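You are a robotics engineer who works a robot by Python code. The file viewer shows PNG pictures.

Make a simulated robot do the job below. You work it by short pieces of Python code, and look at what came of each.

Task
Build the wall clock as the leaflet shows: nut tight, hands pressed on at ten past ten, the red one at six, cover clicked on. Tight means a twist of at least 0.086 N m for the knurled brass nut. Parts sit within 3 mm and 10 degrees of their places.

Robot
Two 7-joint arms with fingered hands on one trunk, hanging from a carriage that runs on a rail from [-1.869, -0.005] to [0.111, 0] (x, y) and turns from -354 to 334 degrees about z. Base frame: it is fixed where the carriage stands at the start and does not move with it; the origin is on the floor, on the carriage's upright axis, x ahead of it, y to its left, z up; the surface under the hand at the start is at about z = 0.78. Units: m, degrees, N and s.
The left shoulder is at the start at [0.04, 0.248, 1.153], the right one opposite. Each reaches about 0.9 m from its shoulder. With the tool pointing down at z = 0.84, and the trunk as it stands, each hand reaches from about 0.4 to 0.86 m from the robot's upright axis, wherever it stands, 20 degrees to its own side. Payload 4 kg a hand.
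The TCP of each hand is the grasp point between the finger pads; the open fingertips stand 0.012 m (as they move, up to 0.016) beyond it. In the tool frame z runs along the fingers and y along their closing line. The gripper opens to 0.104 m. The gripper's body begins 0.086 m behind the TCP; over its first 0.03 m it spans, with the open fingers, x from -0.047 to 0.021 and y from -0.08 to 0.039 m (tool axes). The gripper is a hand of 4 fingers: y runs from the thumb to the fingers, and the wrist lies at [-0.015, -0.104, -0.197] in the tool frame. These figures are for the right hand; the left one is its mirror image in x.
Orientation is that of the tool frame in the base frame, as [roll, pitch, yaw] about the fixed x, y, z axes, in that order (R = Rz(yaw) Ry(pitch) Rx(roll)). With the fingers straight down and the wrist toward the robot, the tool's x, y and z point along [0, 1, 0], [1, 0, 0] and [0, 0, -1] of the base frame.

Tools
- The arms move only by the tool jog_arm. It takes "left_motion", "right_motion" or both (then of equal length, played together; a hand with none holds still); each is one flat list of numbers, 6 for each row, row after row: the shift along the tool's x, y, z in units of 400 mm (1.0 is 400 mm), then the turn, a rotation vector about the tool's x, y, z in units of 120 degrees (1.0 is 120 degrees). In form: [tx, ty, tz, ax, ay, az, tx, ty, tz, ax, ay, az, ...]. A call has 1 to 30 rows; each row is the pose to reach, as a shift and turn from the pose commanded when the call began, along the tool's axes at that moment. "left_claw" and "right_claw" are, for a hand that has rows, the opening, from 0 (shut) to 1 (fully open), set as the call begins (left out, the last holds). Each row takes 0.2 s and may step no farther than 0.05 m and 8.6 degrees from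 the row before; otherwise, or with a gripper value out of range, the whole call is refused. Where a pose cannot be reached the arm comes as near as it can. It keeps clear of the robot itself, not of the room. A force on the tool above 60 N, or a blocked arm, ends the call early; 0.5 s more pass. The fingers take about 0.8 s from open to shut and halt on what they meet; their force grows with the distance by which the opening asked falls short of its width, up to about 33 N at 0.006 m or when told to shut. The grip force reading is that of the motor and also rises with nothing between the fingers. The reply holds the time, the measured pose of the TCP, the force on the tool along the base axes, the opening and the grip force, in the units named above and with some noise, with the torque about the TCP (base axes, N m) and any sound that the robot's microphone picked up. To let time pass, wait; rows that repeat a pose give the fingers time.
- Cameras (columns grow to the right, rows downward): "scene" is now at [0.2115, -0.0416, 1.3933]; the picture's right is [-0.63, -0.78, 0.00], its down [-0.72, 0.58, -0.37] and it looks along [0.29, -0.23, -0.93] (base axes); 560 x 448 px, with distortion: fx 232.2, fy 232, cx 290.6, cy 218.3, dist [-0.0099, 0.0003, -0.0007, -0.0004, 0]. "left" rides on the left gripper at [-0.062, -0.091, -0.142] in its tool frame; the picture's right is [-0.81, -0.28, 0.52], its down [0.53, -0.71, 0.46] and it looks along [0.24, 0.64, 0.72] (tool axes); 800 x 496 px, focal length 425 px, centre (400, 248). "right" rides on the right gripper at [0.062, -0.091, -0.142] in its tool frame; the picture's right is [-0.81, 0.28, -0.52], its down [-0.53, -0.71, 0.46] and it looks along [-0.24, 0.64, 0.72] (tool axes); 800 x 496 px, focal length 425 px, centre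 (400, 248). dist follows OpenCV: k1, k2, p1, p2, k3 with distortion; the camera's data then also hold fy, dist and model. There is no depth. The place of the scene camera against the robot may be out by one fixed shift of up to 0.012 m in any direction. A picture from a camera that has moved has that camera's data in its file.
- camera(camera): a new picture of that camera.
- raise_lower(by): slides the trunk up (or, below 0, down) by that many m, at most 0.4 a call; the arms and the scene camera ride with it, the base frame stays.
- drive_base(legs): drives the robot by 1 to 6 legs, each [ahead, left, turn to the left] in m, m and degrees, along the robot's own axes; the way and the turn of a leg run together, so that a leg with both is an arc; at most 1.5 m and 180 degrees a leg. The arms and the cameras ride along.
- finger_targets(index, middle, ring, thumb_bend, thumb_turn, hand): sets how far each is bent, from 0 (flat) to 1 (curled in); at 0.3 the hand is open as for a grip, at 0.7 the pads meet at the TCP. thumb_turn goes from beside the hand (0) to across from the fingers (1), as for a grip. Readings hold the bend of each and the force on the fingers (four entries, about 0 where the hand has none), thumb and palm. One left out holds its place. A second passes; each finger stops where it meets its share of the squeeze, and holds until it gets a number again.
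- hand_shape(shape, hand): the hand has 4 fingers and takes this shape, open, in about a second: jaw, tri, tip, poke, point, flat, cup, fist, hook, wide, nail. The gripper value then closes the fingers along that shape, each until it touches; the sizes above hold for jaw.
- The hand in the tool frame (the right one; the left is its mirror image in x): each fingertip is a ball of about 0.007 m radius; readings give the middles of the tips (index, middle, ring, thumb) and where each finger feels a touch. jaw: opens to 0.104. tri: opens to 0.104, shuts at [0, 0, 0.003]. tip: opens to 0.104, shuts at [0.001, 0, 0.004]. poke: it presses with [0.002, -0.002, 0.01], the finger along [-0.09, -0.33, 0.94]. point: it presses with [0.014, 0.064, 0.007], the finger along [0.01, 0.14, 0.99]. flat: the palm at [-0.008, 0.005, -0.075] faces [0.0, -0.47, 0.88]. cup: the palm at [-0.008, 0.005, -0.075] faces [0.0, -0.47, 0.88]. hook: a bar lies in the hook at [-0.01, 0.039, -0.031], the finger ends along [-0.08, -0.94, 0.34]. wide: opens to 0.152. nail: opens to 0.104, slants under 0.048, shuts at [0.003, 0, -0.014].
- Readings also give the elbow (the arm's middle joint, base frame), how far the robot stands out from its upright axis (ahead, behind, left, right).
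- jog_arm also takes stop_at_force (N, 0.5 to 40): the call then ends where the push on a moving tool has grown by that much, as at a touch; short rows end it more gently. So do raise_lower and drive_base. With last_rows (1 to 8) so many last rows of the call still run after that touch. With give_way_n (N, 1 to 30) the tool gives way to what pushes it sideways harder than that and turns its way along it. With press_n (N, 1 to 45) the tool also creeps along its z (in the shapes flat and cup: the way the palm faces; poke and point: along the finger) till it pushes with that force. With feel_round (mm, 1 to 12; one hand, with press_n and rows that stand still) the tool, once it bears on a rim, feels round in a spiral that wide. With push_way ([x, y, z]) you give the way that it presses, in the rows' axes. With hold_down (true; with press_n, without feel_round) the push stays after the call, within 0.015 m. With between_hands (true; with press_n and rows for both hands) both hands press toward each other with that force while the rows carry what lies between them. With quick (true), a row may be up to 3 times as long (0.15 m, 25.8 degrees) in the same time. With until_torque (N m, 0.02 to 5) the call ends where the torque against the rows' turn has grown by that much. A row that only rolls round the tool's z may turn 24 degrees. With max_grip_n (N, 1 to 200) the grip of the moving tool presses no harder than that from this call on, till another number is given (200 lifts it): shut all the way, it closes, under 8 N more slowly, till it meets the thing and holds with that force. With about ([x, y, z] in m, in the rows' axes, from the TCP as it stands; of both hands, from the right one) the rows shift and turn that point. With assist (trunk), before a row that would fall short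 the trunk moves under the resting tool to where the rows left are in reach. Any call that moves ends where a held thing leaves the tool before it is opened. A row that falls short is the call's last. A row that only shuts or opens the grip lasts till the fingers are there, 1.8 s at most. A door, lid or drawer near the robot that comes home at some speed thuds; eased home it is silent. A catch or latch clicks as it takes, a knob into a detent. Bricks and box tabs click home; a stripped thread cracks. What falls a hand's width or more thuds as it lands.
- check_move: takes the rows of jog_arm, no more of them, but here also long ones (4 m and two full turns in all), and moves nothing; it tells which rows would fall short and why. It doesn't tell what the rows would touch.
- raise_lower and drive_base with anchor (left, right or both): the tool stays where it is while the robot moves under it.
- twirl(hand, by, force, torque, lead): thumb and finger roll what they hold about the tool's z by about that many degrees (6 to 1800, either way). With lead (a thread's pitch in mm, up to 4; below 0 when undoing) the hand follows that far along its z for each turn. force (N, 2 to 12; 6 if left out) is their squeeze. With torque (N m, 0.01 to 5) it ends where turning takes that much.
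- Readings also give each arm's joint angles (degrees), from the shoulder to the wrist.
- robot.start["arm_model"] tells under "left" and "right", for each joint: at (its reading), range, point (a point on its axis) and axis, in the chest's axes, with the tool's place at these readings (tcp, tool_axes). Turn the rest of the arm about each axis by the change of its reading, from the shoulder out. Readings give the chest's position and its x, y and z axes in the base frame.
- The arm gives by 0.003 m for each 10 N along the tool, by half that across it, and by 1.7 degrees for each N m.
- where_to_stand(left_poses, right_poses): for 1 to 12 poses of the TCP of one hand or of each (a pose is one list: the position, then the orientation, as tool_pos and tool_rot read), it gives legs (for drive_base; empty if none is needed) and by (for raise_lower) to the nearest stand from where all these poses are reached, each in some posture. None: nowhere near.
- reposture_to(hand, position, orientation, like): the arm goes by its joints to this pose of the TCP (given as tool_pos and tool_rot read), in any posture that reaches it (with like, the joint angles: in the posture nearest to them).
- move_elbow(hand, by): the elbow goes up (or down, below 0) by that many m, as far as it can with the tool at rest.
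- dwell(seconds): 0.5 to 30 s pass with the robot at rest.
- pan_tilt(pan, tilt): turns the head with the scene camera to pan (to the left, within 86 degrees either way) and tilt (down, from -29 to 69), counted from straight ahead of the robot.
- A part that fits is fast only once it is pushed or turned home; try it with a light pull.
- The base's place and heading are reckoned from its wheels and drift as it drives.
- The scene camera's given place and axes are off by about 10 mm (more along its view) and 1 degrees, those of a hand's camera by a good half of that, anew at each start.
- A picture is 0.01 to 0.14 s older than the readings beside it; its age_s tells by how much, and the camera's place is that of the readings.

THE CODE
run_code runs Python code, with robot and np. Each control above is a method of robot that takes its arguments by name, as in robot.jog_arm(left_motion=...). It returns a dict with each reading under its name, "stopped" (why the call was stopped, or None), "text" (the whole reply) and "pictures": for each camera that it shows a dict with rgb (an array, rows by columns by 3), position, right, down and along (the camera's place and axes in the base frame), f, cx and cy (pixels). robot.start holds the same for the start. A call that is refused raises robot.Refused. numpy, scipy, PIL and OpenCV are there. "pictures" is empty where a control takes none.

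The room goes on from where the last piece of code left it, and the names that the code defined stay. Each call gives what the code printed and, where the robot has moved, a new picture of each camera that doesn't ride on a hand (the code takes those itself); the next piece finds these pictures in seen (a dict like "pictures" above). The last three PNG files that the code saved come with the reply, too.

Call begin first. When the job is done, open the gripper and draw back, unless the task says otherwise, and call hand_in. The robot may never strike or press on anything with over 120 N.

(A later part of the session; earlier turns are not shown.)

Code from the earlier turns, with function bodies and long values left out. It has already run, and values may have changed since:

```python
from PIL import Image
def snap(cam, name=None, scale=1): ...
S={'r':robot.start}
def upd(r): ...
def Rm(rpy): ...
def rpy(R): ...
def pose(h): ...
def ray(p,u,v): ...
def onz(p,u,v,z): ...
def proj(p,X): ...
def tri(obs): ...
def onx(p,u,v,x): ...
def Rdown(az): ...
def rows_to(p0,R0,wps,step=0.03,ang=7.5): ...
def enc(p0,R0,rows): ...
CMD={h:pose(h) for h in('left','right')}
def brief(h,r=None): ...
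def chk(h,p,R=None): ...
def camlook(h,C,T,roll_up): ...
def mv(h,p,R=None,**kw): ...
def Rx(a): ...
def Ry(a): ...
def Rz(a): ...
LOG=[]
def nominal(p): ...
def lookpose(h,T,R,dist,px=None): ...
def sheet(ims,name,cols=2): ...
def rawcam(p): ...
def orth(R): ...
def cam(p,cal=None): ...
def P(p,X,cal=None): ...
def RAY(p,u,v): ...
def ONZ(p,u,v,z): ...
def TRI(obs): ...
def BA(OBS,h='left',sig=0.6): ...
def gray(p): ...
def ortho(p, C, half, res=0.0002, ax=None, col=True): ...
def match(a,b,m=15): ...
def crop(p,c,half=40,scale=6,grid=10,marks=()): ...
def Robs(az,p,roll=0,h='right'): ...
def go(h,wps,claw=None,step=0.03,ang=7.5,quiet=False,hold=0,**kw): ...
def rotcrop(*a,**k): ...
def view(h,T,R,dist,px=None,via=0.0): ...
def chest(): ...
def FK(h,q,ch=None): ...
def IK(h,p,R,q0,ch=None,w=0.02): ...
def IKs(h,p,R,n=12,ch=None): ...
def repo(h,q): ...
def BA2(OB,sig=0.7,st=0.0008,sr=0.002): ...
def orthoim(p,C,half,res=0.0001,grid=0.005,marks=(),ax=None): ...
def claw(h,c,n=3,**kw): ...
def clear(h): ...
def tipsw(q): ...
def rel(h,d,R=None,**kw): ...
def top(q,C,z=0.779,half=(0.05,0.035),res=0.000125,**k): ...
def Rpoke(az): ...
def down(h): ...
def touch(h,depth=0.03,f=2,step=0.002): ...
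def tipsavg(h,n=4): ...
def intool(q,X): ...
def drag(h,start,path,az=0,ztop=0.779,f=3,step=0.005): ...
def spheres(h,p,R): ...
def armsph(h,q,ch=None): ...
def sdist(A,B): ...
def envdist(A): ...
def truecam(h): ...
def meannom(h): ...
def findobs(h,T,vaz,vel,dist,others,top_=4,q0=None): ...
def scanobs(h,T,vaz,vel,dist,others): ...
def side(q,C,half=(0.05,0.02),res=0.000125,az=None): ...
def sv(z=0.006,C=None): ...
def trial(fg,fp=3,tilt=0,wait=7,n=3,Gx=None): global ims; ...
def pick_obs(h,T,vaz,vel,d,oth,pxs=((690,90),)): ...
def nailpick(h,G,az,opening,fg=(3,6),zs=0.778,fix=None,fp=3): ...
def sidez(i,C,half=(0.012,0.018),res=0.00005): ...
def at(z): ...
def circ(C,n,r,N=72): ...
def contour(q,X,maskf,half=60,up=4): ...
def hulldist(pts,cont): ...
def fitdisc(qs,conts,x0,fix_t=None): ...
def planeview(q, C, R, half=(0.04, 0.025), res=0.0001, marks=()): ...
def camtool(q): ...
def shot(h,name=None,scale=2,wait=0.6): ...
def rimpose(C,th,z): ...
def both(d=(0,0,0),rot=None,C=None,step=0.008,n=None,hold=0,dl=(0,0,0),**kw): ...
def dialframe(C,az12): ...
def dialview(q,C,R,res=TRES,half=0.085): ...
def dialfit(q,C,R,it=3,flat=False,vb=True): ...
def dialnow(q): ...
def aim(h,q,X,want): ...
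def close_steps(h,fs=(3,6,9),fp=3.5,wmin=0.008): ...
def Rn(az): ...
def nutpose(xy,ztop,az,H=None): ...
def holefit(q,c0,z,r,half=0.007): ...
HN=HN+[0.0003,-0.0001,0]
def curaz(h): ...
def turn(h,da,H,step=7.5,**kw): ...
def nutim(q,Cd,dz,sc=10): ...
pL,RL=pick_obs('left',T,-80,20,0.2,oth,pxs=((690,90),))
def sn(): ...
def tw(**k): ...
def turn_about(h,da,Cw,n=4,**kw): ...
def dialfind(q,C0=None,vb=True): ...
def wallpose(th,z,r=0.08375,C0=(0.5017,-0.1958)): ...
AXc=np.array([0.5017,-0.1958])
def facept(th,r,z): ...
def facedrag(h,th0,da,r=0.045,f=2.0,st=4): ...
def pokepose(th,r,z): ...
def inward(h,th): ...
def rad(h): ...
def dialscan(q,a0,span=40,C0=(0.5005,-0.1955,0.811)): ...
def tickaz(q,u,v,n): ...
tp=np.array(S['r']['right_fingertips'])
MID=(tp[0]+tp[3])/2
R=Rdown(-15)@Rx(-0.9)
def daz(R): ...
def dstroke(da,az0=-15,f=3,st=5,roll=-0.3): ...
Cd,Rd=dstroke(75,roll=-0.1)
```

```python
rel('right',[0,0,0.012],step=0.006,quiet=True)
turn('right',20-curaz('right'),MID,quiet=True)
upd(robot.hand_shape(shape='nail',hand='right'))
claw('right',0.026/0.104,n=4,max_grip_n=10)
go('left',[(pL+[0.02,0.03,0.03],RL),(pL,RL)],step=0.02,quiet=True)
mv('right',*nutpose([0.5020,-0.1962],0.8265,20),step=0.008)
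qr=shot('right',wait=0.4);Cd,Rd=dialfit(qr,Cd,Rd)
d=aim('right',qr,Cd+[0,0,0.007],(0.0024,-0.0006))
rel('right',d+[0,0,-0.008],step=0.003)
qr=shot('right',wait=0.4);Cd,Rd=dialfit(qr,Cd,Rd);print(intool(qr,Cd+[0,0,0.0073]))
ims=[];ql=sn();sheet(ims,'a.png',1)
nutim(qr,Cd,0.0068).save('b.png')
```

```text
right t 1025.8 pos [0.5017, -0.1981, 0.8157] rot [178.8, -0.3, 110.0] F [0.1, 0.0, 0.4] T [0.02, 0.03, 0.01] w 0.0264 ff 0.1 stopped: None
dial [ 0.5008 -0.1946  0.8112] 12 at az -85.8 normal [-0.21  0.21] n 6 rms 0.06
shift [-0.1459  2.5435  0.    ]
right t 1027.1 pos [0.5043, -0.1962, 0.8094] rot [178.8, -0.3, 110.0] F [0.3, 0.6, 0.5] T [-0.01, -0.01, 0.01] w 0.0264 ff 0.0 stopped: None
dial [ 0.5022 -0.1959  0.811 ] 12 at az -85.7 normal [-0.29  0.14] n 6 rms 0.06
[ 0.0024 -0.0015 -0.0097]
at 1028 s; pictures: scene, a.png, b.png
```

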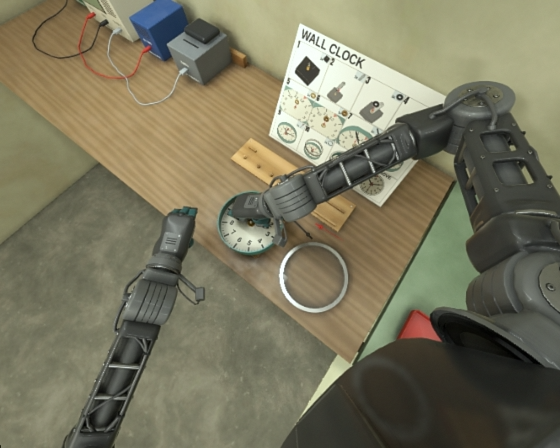

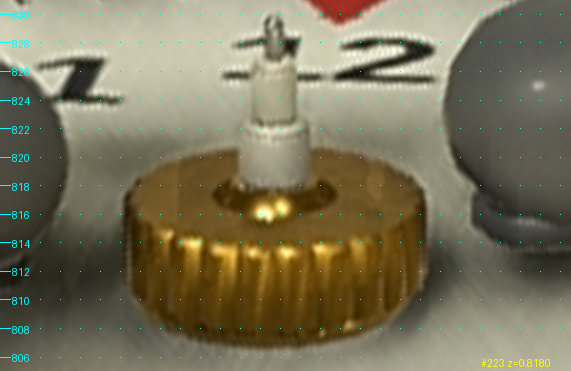

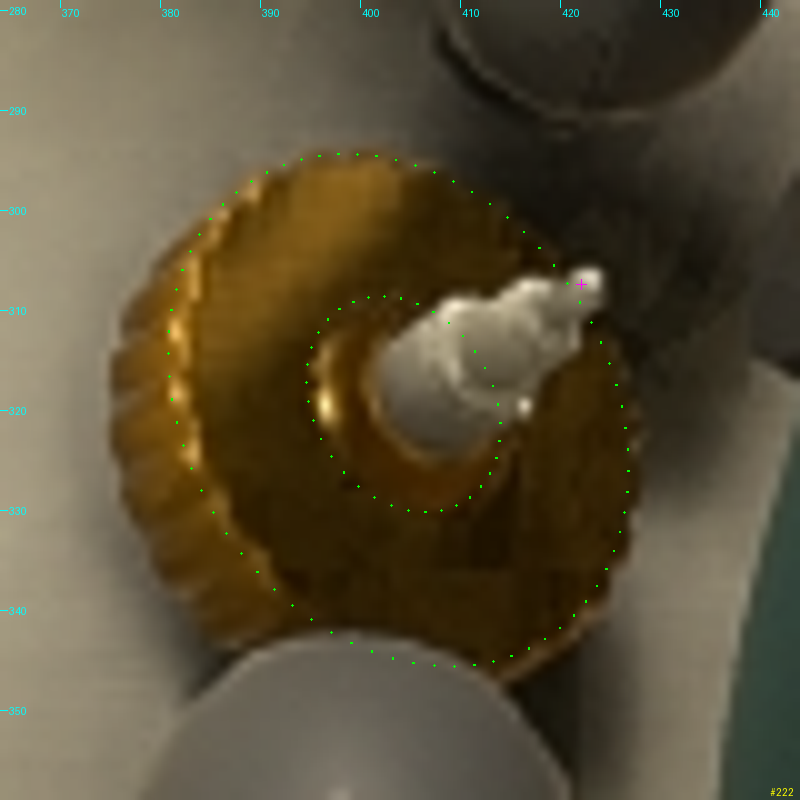

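```python
ims=ims[-1:]
for k in range(4):
    r=tw(by=60,force=6,torque=0.06,lead=0.5)
    qr=shot('right',wait=0.2);Cd,Rd=dialfit(qr,Cd,Rd);sn()
    if daz(Rd)<-88.5 or r['stopped'] or 'stopped' in r['text']: break
sheet(ims,'a.png',2)
```

```text
['fingers rolled: 58.0', 'strokes: 4']
right t 1039.3 pos [0.5031, -0.1957, 0.8084] rot [178.7, 0.3, 110.0] F [0.2, -0.1, -1.1] T [-0.01, 0.04, -0.03] w 0.0219 ff 0.0 stopped: None
few 3
['fingers rolled: 58.0', 'strokes: 4']
right t 1051.5 pos [0.503, -0.1966, 0.8098] rot [178.7, 0.3, 110.0] F [-0.4, 0.8, 0.4] T [0.0, 0.03, 0.01] w 0.0223 ff 0.0 stopped: None
few 0
['fingers rolled: 57.0', 'strokes: 5', 'stopped: it turns too hard, or the strokes slip, at about 0.03 N m']
right t 1113.1 pos [0.5027, -0.1953, 0.8136] rot [178.8, 0.6, 130.2] F [1.2, 0.1, -0.6] T [0.0, 0.01, -0.03] w 0.0363 ff 0.0 stopped: it turns too hard, or the strokes slip, at about 0.03 N m
few 0
at 1114 s; pictures: scene, a.png
```

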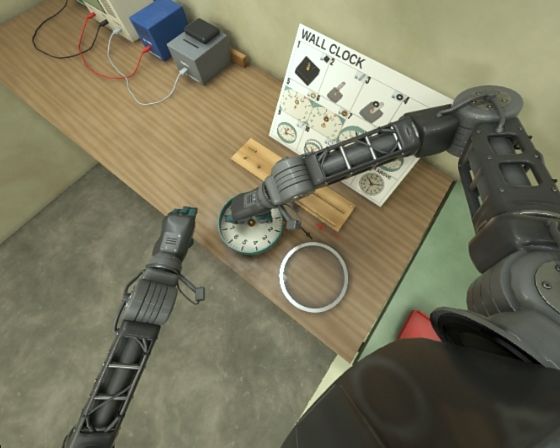

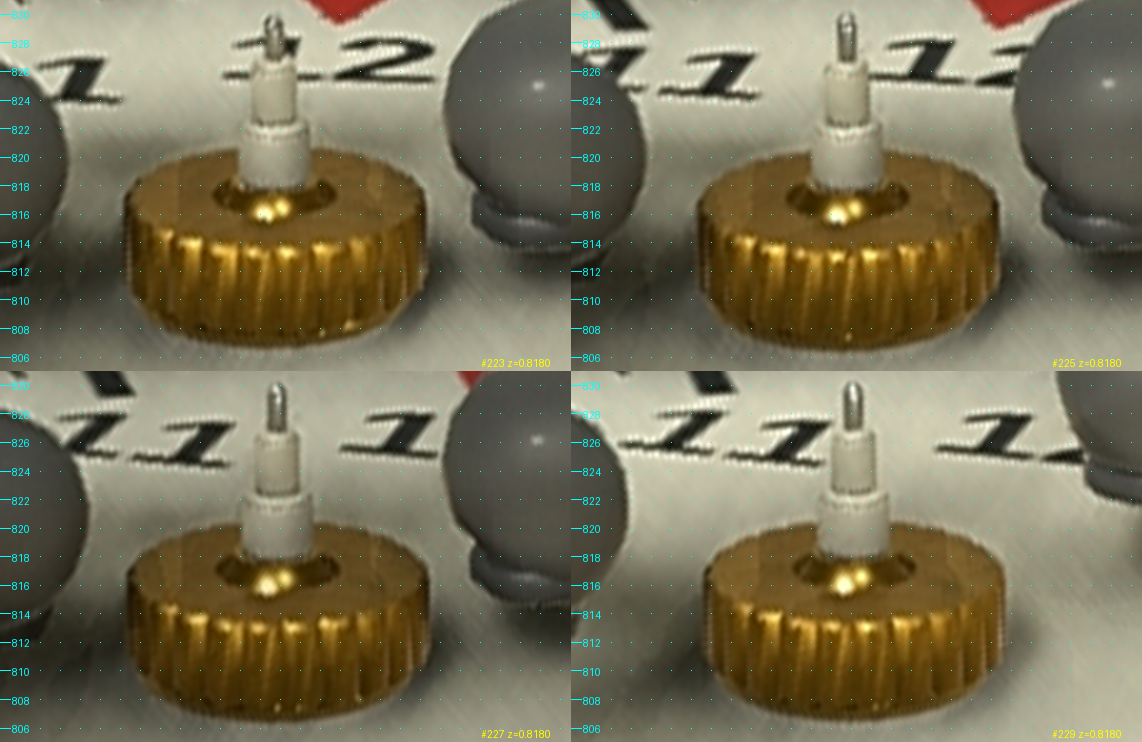

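```python
for q in [x for x in LOG[-6:] if x['h']=='right']: Cd,Rd=dialfind(q)
Image.fromarray(LOG[-2]['rgb']).resize((1600,992)).save('a.png')
print(S['r']['right_fingertips'])
sidez(LOG[-1],[0.5015,-0.195,0.818],(0.05,0.02),0.0001).save('b.png')
```

```text
[(48, 266), (46, 268), (26, 238), (24, 236), (19, -64)]
dial [ 0.5009 -0.1942  0.8112] 12 at az -93.1 normal [-0.02  0.39] n 5 rms 0.03
[(77, 262), (41, 260), (38, 264), (34, -68), (29, 232)]
dial [ 0.5021 -0.1952  0.8115] 12 at az -97.6 normal [-0.15  0.31] n 5 rms 0.02
[(51, 262), (49, 260), (31, -68), (31, -38), (30, 232)]
dial [ 0.5004 -0.195   0.8112] 12 at az -99.7 normal [-0.24  0.38] n 6 rms 0.03
[[0.0021, 0.0244, -0.0138], [-0.008, -0.0043, -0.0465], [-0.0251, -0.0065, -0.0555], [0.0023, -0.0272, -0.0151]]
at 1114 s; pictures: a.png, b.png
```

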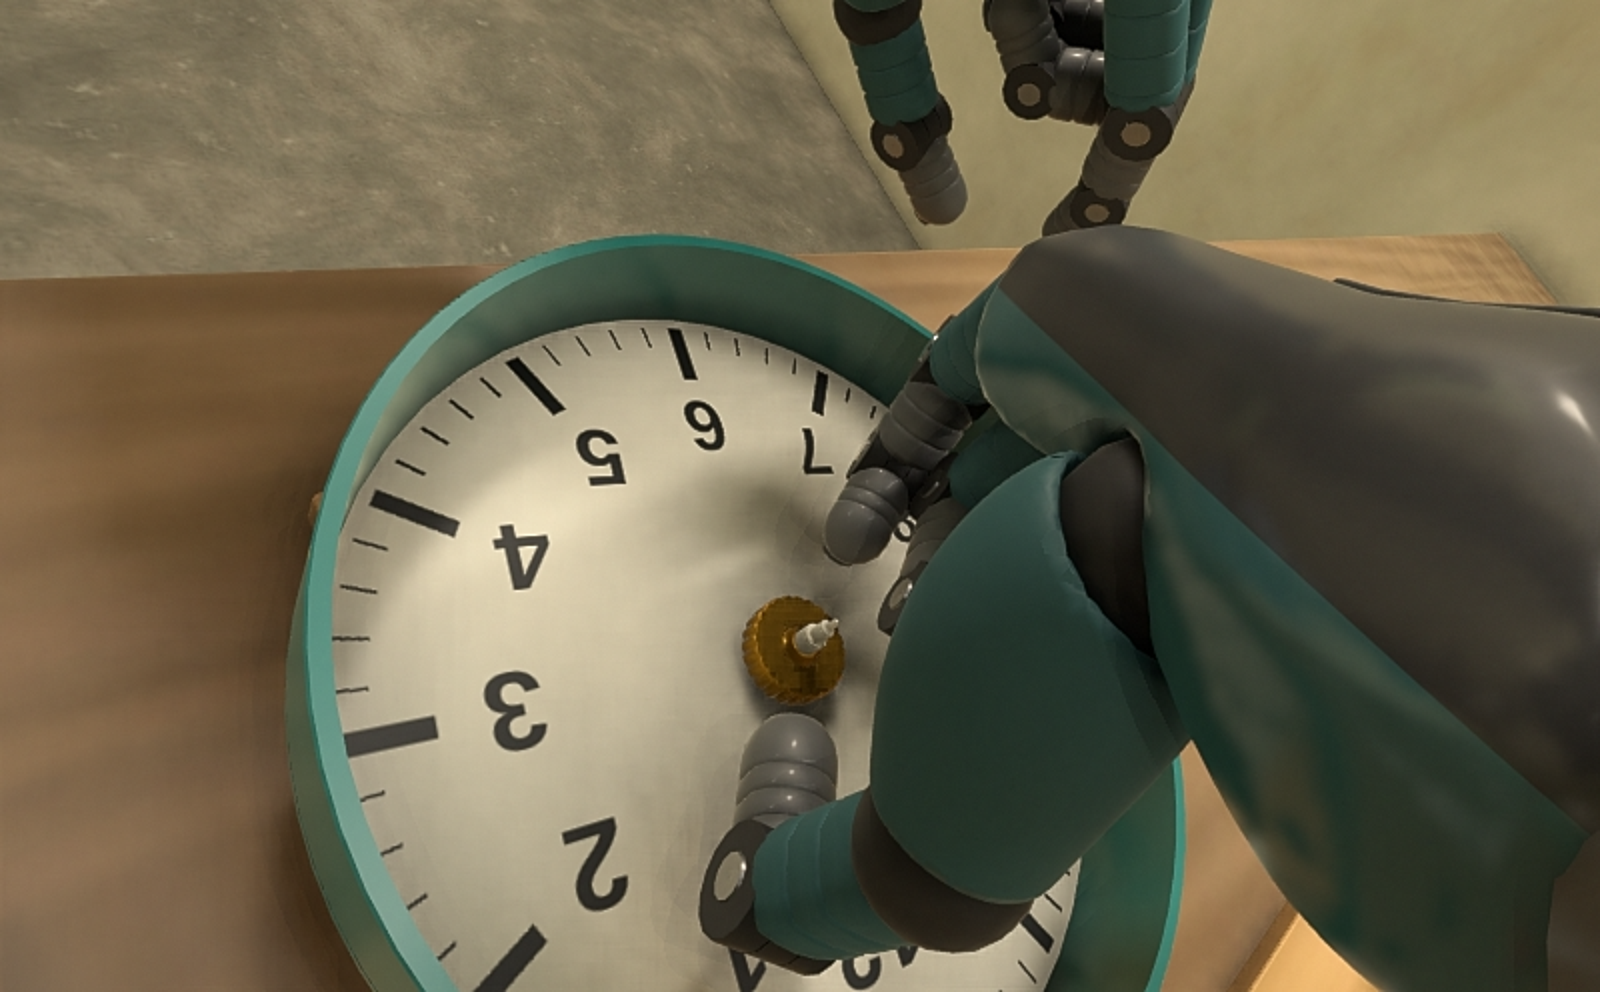

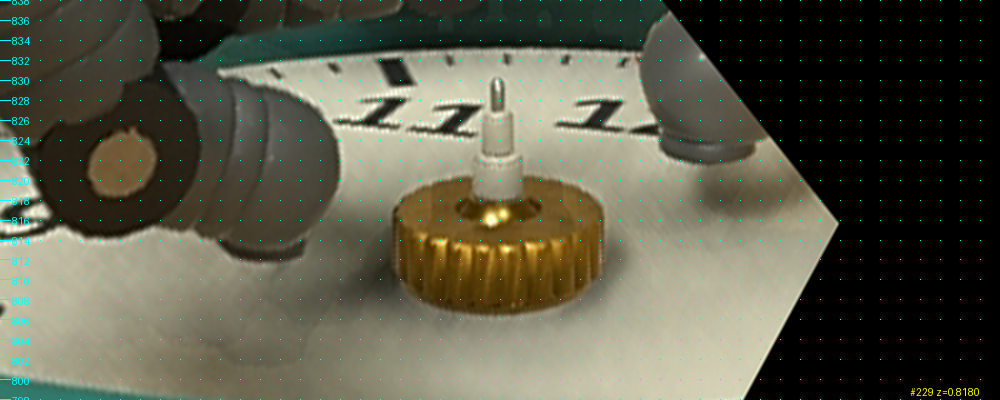

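```python
def torq(h,n=6):
    T_=[];F_=[]
    for k in range(n):
        r=upd(robot.dwell(seconds=0.5));T_.append(r[h+'_ft_torque']);F_.append(r[h+'_mean force'])
    return np.mean(T_,0).round(3),np.mean(F_,0).round(2)
def tonut(az,z=0.8178,op=0.026):
    global Cd,Rd
    claw('right',op/0.104,n=3)
    turn('right',az-curaz('right'),HN,quiet=True) if abs(az-curaz('right'))>1 else None
    CMD['right']=pose('right')
    mv('right',*nutpose([0.5020,-0.1960],z+0.002,az),step=0.004,quiet=True)
    q=shot('right',wait=0.4);Cd,Rd=dialfit(q,Cd,Rd)
    X=Cd+[0,0,0.0068];e=intool(q,X)-[0.0025,-0.0007,-0.0092];d=q['tR']@e;print('corr',d*1000)
    rel('right',d,step=0.003,quiet=True,hold=1)
tonut(-15)
print('free',torq('right'))
for f in (4,9): r=go('right',[CMD['right']],claw=0.0,hold=5,max_grip_n=f);print(r['right_finger forces'])
print('grip',torq('right'))
ims=[];sn()
for k in range(3):
    r=turn('right',20,HN,step=4,hold=1);print(torq('right',3))
    qr=shot('right',wait=0.2);Cd,Rd=dialfit(qr,Cd,Rd);sn()
sheet(ims,'a.png',2)
```

```text
dial [ 0.5007 -0.1946  0.8093] 12 at az -99.4 normal [-0.53  0.  ] n 6 rms 0.08
corr [-0.2236  1.8549 -1.2486]
free (array([ 0.007, -0.012, -0.002]), array([0.08, 0.01, 0.08]))
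right t 1124.4 pos [0.5001, -0.1981, 0.8089] rot [178.7, 0.1, 75.2] F [-0.4, -0.2, 2.6] T [0.05, -0.01, 0.01] w 0.0142 ff 3.8 stopped: None
[5.3, 0.0, 0.1, 0.0, 5.6, 0.0]
right t 1126.0 pos [0.5, -0.1982, 0.809] rot [178.7, 0.1, 75.1] F [-0.9, -1.2, 3.3] T [0.04, 0.01, -0.02] w 0.0141 ff 9.1 stopped: None
[8.4, 0.0, 0.0, 0.0, 9.4, 0.1]
grip (array([ 0.018,  0.022, -0.025]), array([-0.52, -0.9 ,  3.32]))
right t 1130.9 pos [0.5021, -0.1994, 0.8098] rot [178.4, 0.1, 95.0] F [1.1, -3.2, 1.2] T [0.03, 0.02, -0.1] w 0.0134 ff 8.9 stopped: None
(array([ 0.033,  0.007, -0.057]), array([ 1.25, -2.96,  0.78]))
dial [ 0.5012 -0.1942  0.8097] 12 at az -96.5 normal [-0.19  0.18] n 6 rms 0.06
right t 1134.8 pos [0.5054, -0.197, 0.8111] rot [178.5, 0.2, 115.0] F [1.8, -2.4, 1.6] T [0.05, 0.02, -0.1] w 0.0134 ff 8.9 stopped: None
(array([ 0.013,  0.037, -0.087]), array([ 2.44, -2.12,  2.08]))
dial [ 0.5007 -0.1943  0.8099] 12 at az -92.4 normal [-0.31  0.29] n 7 rms 0.11
right t 1138.7 pos [0.5067, -0.1967, 0.809] rot [178.3, -0.1, 134.9] F [5.1, -0.9, 2.0] T [-0.02, 0.06, -0.12] w 0.0135 ff 8.9 stopped: None
(array([ 0.027,  0.03 , -0.027]), array([ 5.28, -1.28,  2.19]))
dial [ 0.5016 -0.195   0.8103] 12 at az -89.5 normal [-0.3   0.37] n 6 rms 0.04
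at 1141 s; pictures: scene, a.png
```

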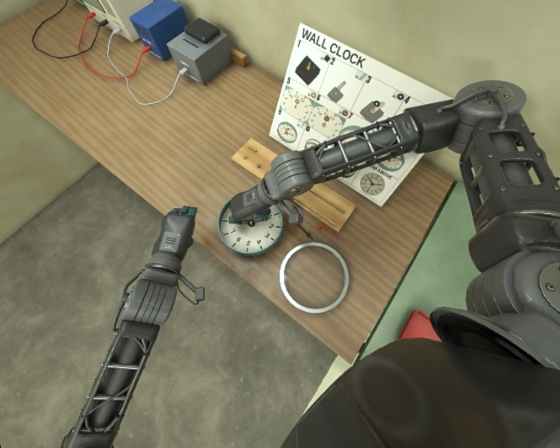

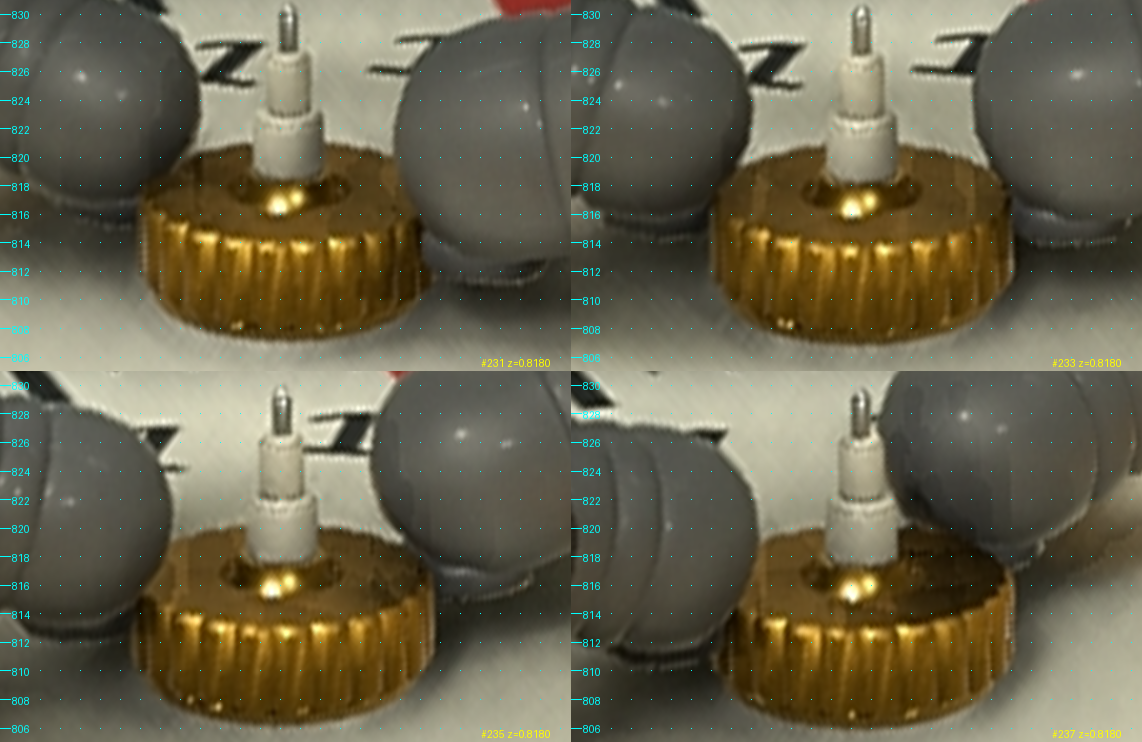

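```python
claw('right',0.026/0.104,n=4)
brief('right')
qr=shot('right',wait=0.3);Cd,Rd=dialfit(qr,Cd,Rd)
ims=[];ql=sn()
ims=[sidez(LOG[i],[0.5015,-0.195,0.818],(0.014,0.013),0.00005) for i in (223,229,ql['i'])]
sheet(ims,'a.png',3)
sheet([crop(LOG[i],(690,280),(110,70),5) for i in (184,ql['i'])],'b.png',1)
```

```text
right t 1143.2 pos [0.5048, -0.1971, 0.81] rot [178.2, 0.0, 135.2] F [-0.3, -0.3, 0.4] T [0.01, -0.01, 0.0] w 0.0259 ff 0.1 stopped: None
dial [ 0.4996 -0.1934  0.8111] 12 at az -89.4 normal [-0.2   0.38] n 6 rms 0.03
at 1144 s; pictures: scene, a.png, b.png
```

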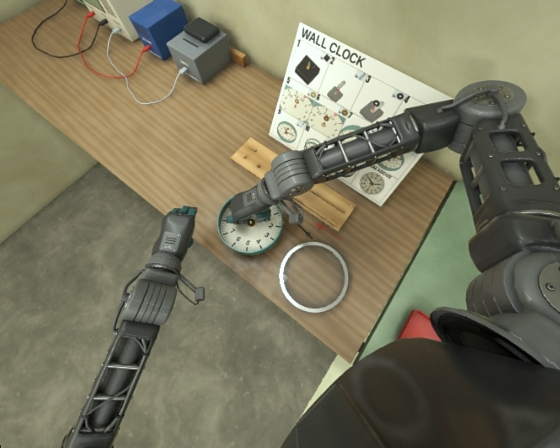

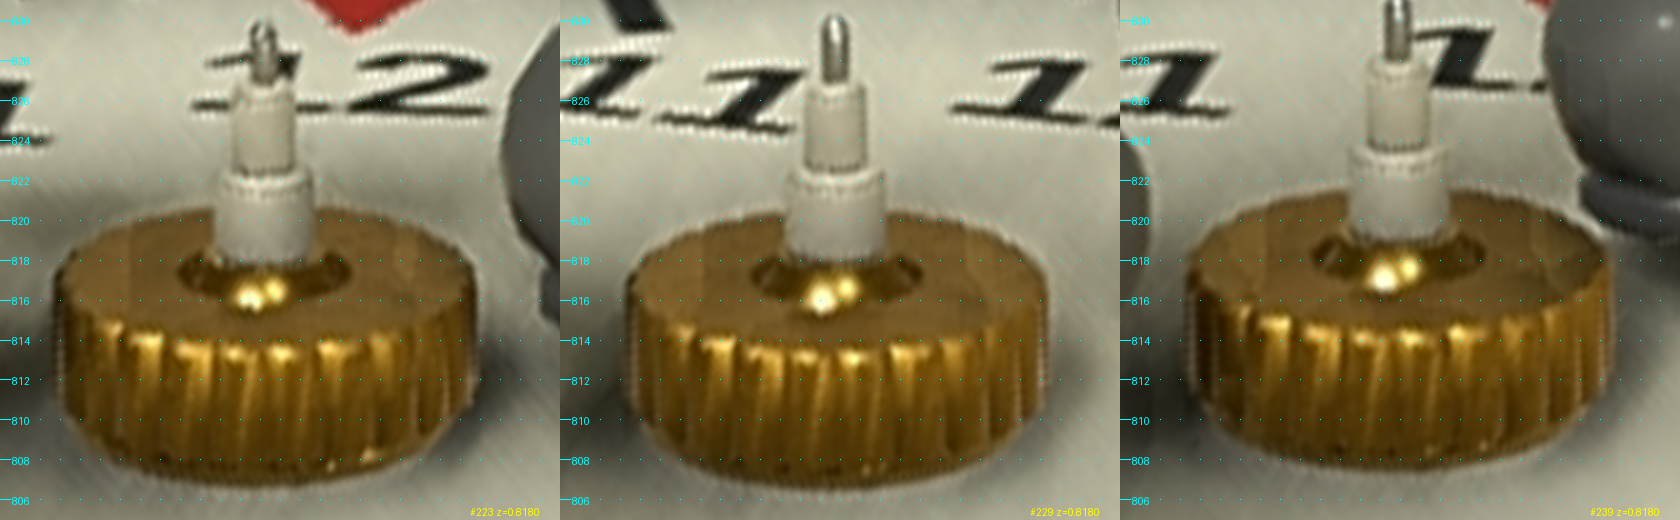

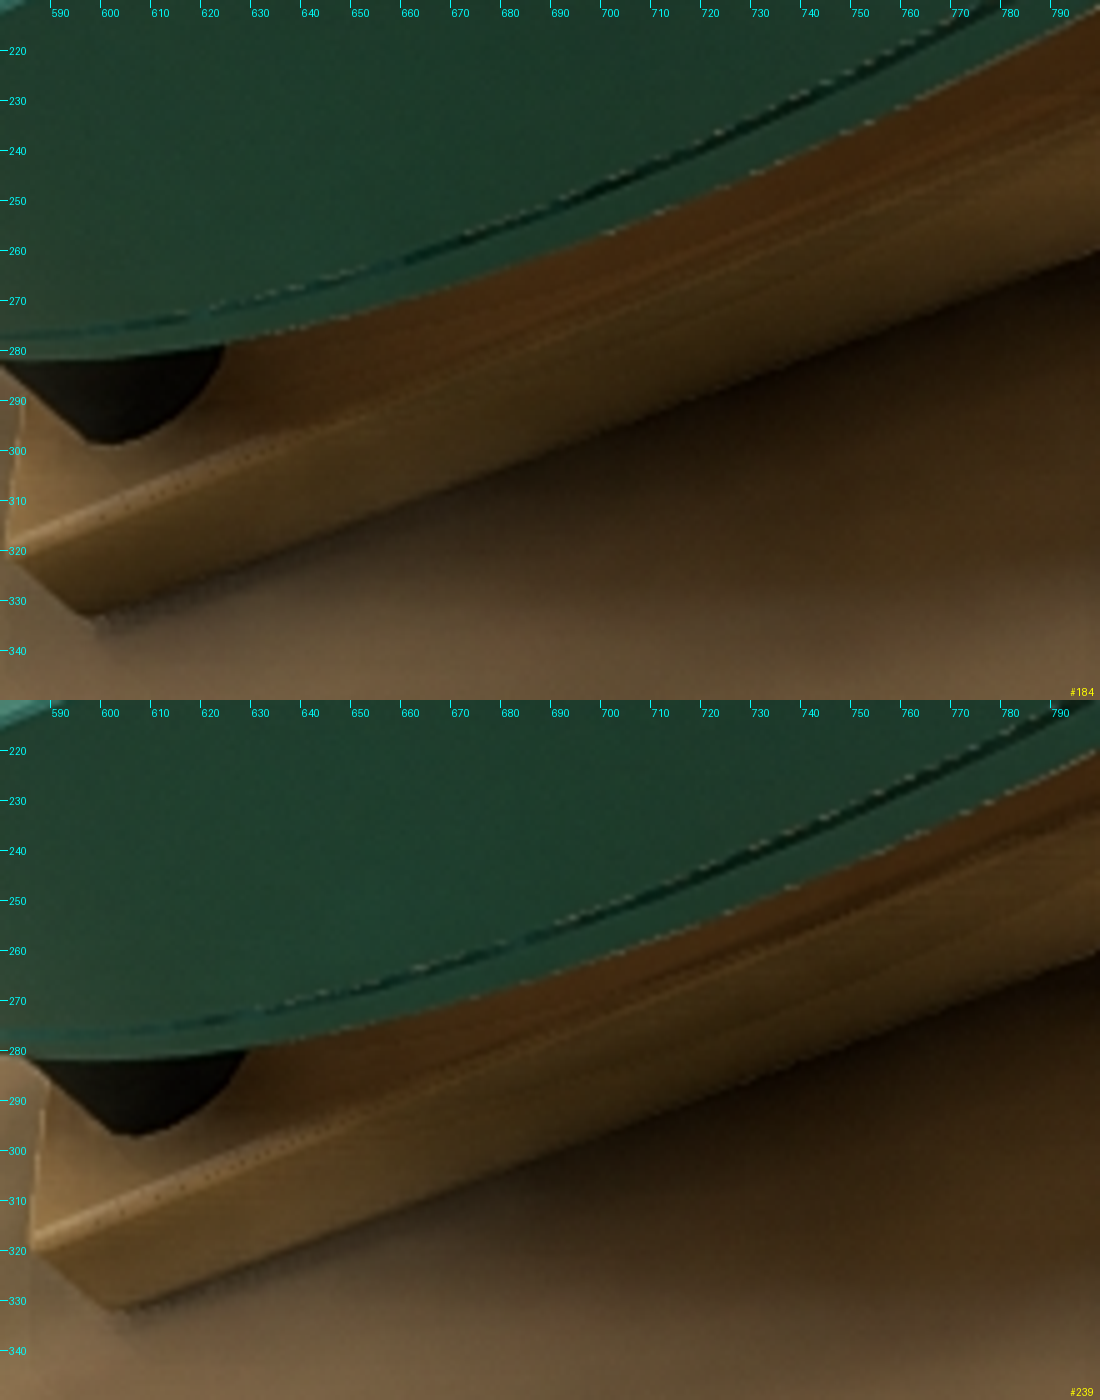

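```python
c=[]
for q in LOG[:135]:
    if 'h' not in q: continue
    try:
        uv=P(q,[0.5015,-0.195,0.80]);cc,_=cam(q)
    except Exception as e: continue
    v=np.array([0.5015,-0.195,0.80])-cc
    if 130<uv[0]<670 and 100<uv[1]<400 and v@np.array(q['along'])>0: c.append((q['i'],q['h'],uv.round(),round(np.linalg.norm(v),3),round(np.degrees(np.arcsin(-v[2]/np.linalg.norm(v))))))
for x in c:print(x)
```

```text
(3, 'left', array([617., 358.]), np.float64(0.218), 74)
(4, 'left', array([660., 310.]), np.float64(0.223), 70)
(5, 'left', array([555., 370.]), np.float64(0.221), 72)
(6, 'left', array([497., 353.]), np.float64(0.231), 65)
(7, 'left', array([465., 315.]), np.float64(0.246), 59)
(8, 'left', array([457., 271.]), np.float64(0.259), 55)
(9, 'left', array([549., 372.]), np.float64(0.225), 72)
(10, 'left', array([552., 373.]), np.float64(0.226), 72)
(11, 'left', array([552., 372.]), np.float64(0.226), 72)
(12, 'left', array([551., 376.]), np.float64(0.227), 72)
(13, 'left', array([552., 375.]), np.float64(0.228), 72)
(14, 'left', array([552., 374.]), np.float64(0.229), 72)
(15, 'left', array([552., 374.]), np.float64(0.226), 72)
(16, 'left', array([553., 377.]), np.float64(0.226), 72)
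(18, 'right', array([347., 168.]), np.float64(0.284), 21)
(19, 'right', array([362., 154.]), np.float64(0.321), 20)
(20, 'right', array([328., 147.]), np.float64(0.276), 24)
(21, 'right', array([208., 160.]), np.float64(0.265), 36)
(22, 'right', array([210., 166.]), np.float64(0.267), 36)
(23, 'right', array([233., 189.]), np.float64(0.276), 41)
(24, 'right', array([205., 190.]), np.float64(0.281), 50)
(25, 'right', array([181., 191.]), np.float64(0.278), 55)
(26, 'right', array([251., 198.]), np.float64(0.285), 54)
(28, 'right', array([267., 160.]), np.float64(0.214), 40)
(29, 'right', array([281., 172.]), np.float64(0.22), 27)
(30, 'right', array([275., 269.]), np.float64(0.235), 29)
(31, 'left', array([627., 327.]), np.float64(0.234), 71)
(32, 'left', array([526., 345.]), np.float64(0.238), 67)
(33, 'left', array([478., 284.]), np.float64(0.262), 58)
(34, 'left', array([660., 295.]), np.float64(0.183), 51)
(35, 'left', array([660., 206.]), np.float64(0.163), 44)
(53, 'right', array([146., 150.]), np.float64(0.168), 52)
(54, 'right', array([138., 132.]), np.float64(0.174), 50)
(55, 'right', array([153., 177.]), np.float64(0.163), 54)
(108, 'right', array([315., 321.]), np.float64(0.192), 62)
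(111, 'right', array([324., 306.]), np.float64(0.176), 60)
(112, 'right', array([338., 295.]), np.float64(0.165), 57)
(113, 'right', array([176., 318.]), np.float64(0.21), 70)
(125, 'right', array([366., 353.]), np.float64(0.195), 59)
(126, 'right', array([373., 341.]), np.float64(0.181), 57)
(127, 'right', array([377., 338.]), np.float64(0.181), 57)
(128, 'right', array([388., 334.]), np.float64(0.173), 55)
(129, 'right', array([177., 359.]), np.float64(0.207), 74)
at 1144 s; pictures: none, as the robot has not moved
```

```python
sheet([orthoim(LOG[i],[0.5015,-0.195,0.804],0.06,0.00015) for i in (3,129)],'a.png',2)
sheet([crop(LOG[i],[0.5015,-0.195,0.795],(130,90),4) for i in (29,35)],'b.png',1)
```

```text
at 1144 s; pictures: a.png, b.png
```

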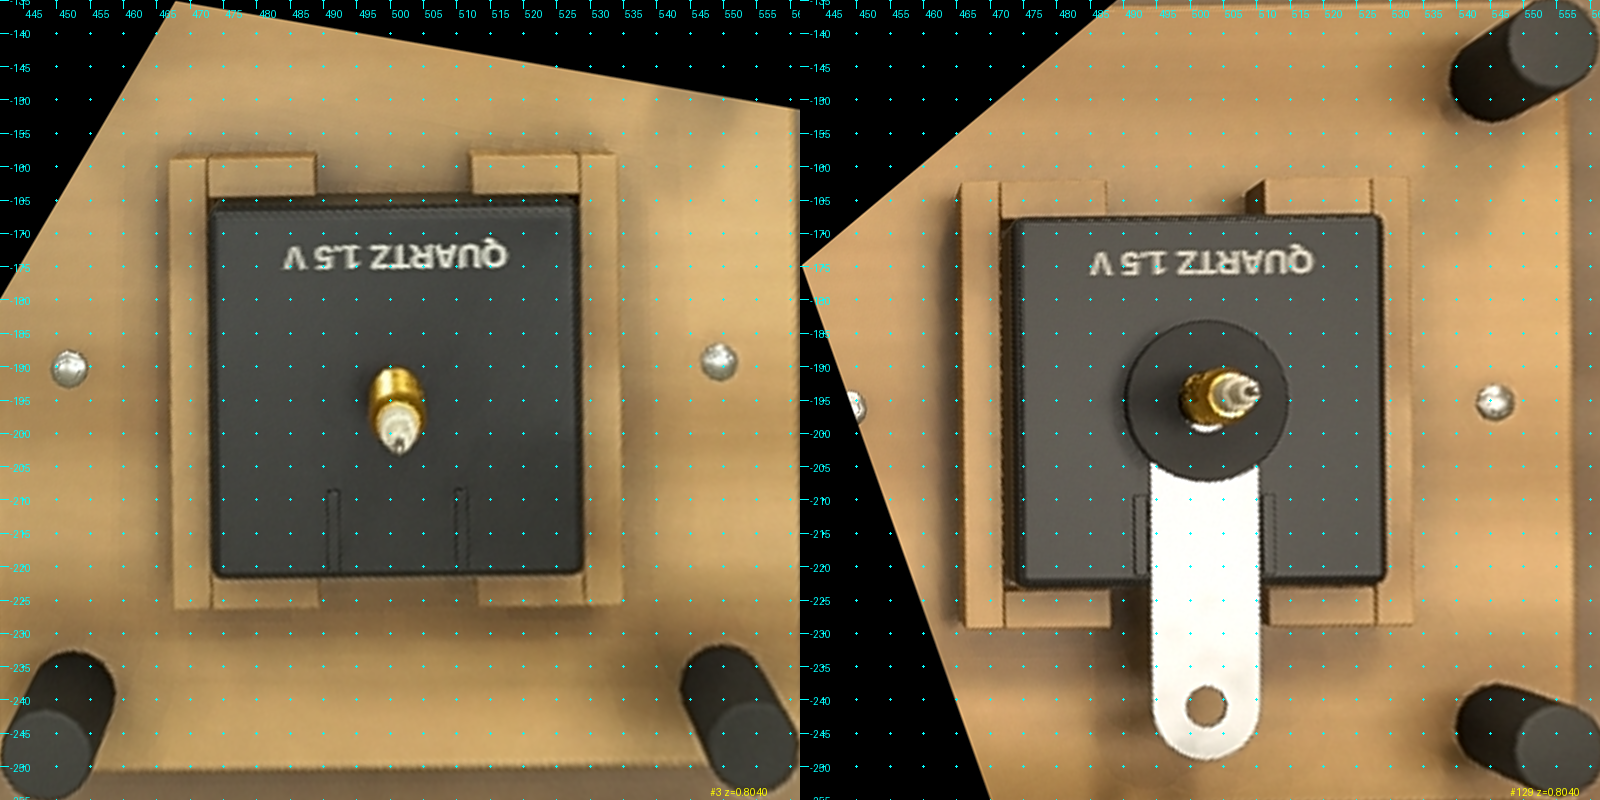

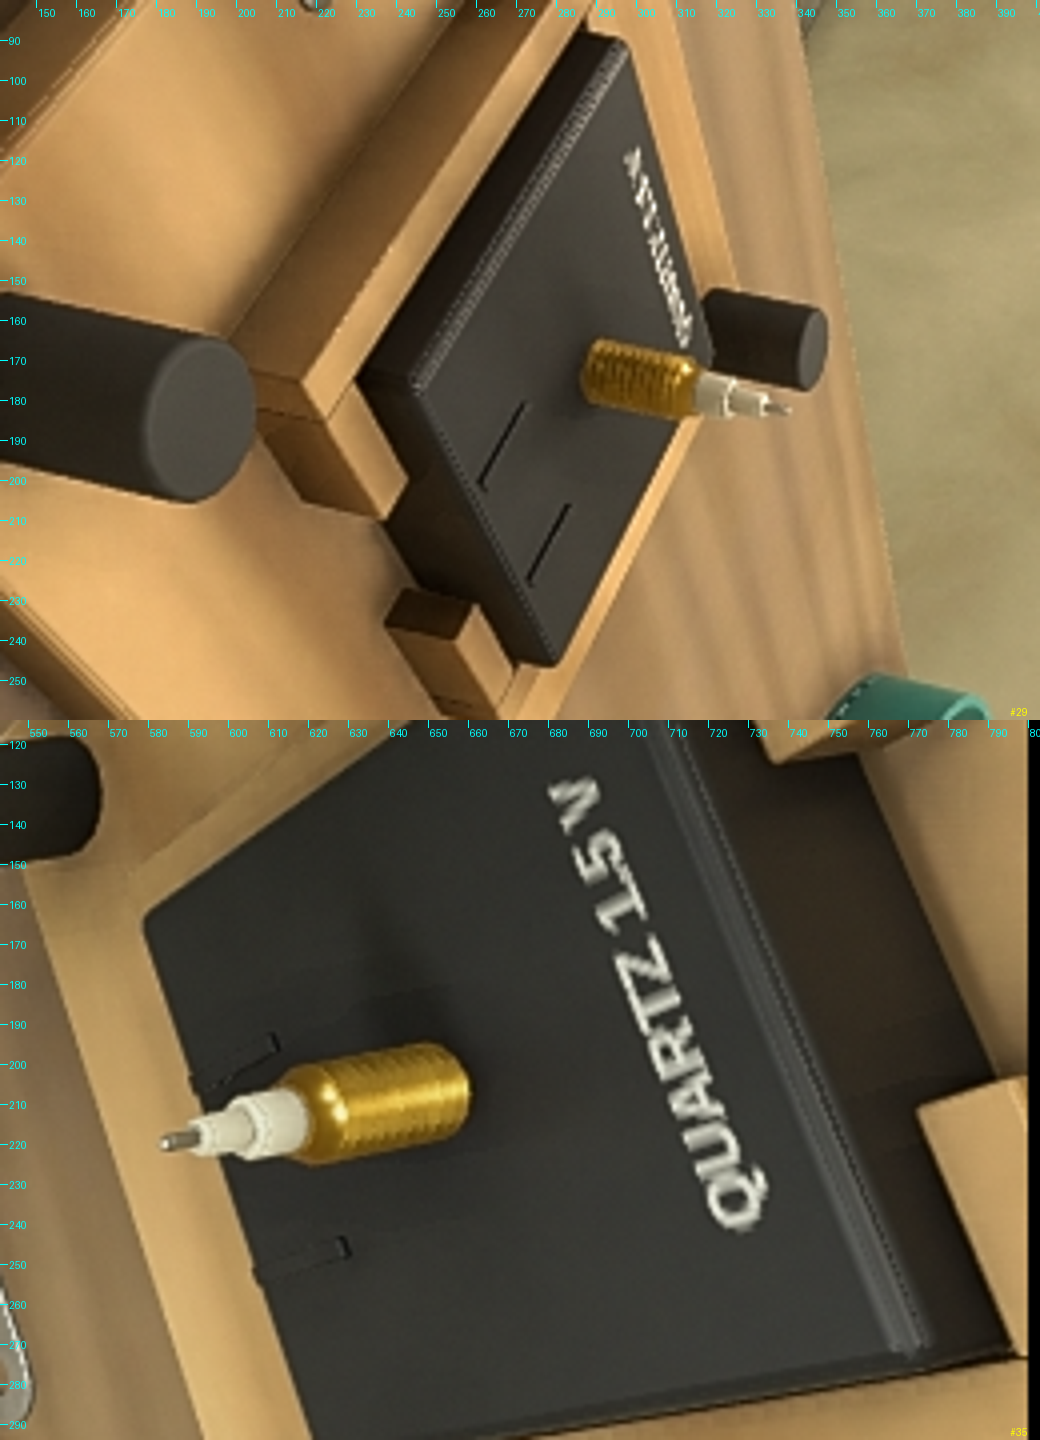

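```python
sheet([crop(LOG[i],(690,88),(45,40),6) for i in (223,225,229,231,237,239)],'a.png',3)
sheet([crop(LOG[i],(690,280),(110,70),3) for i in (223,229,237,239)],'b.png',2)
```

```text
at 1144 s; pictures: a.png, b.png
```

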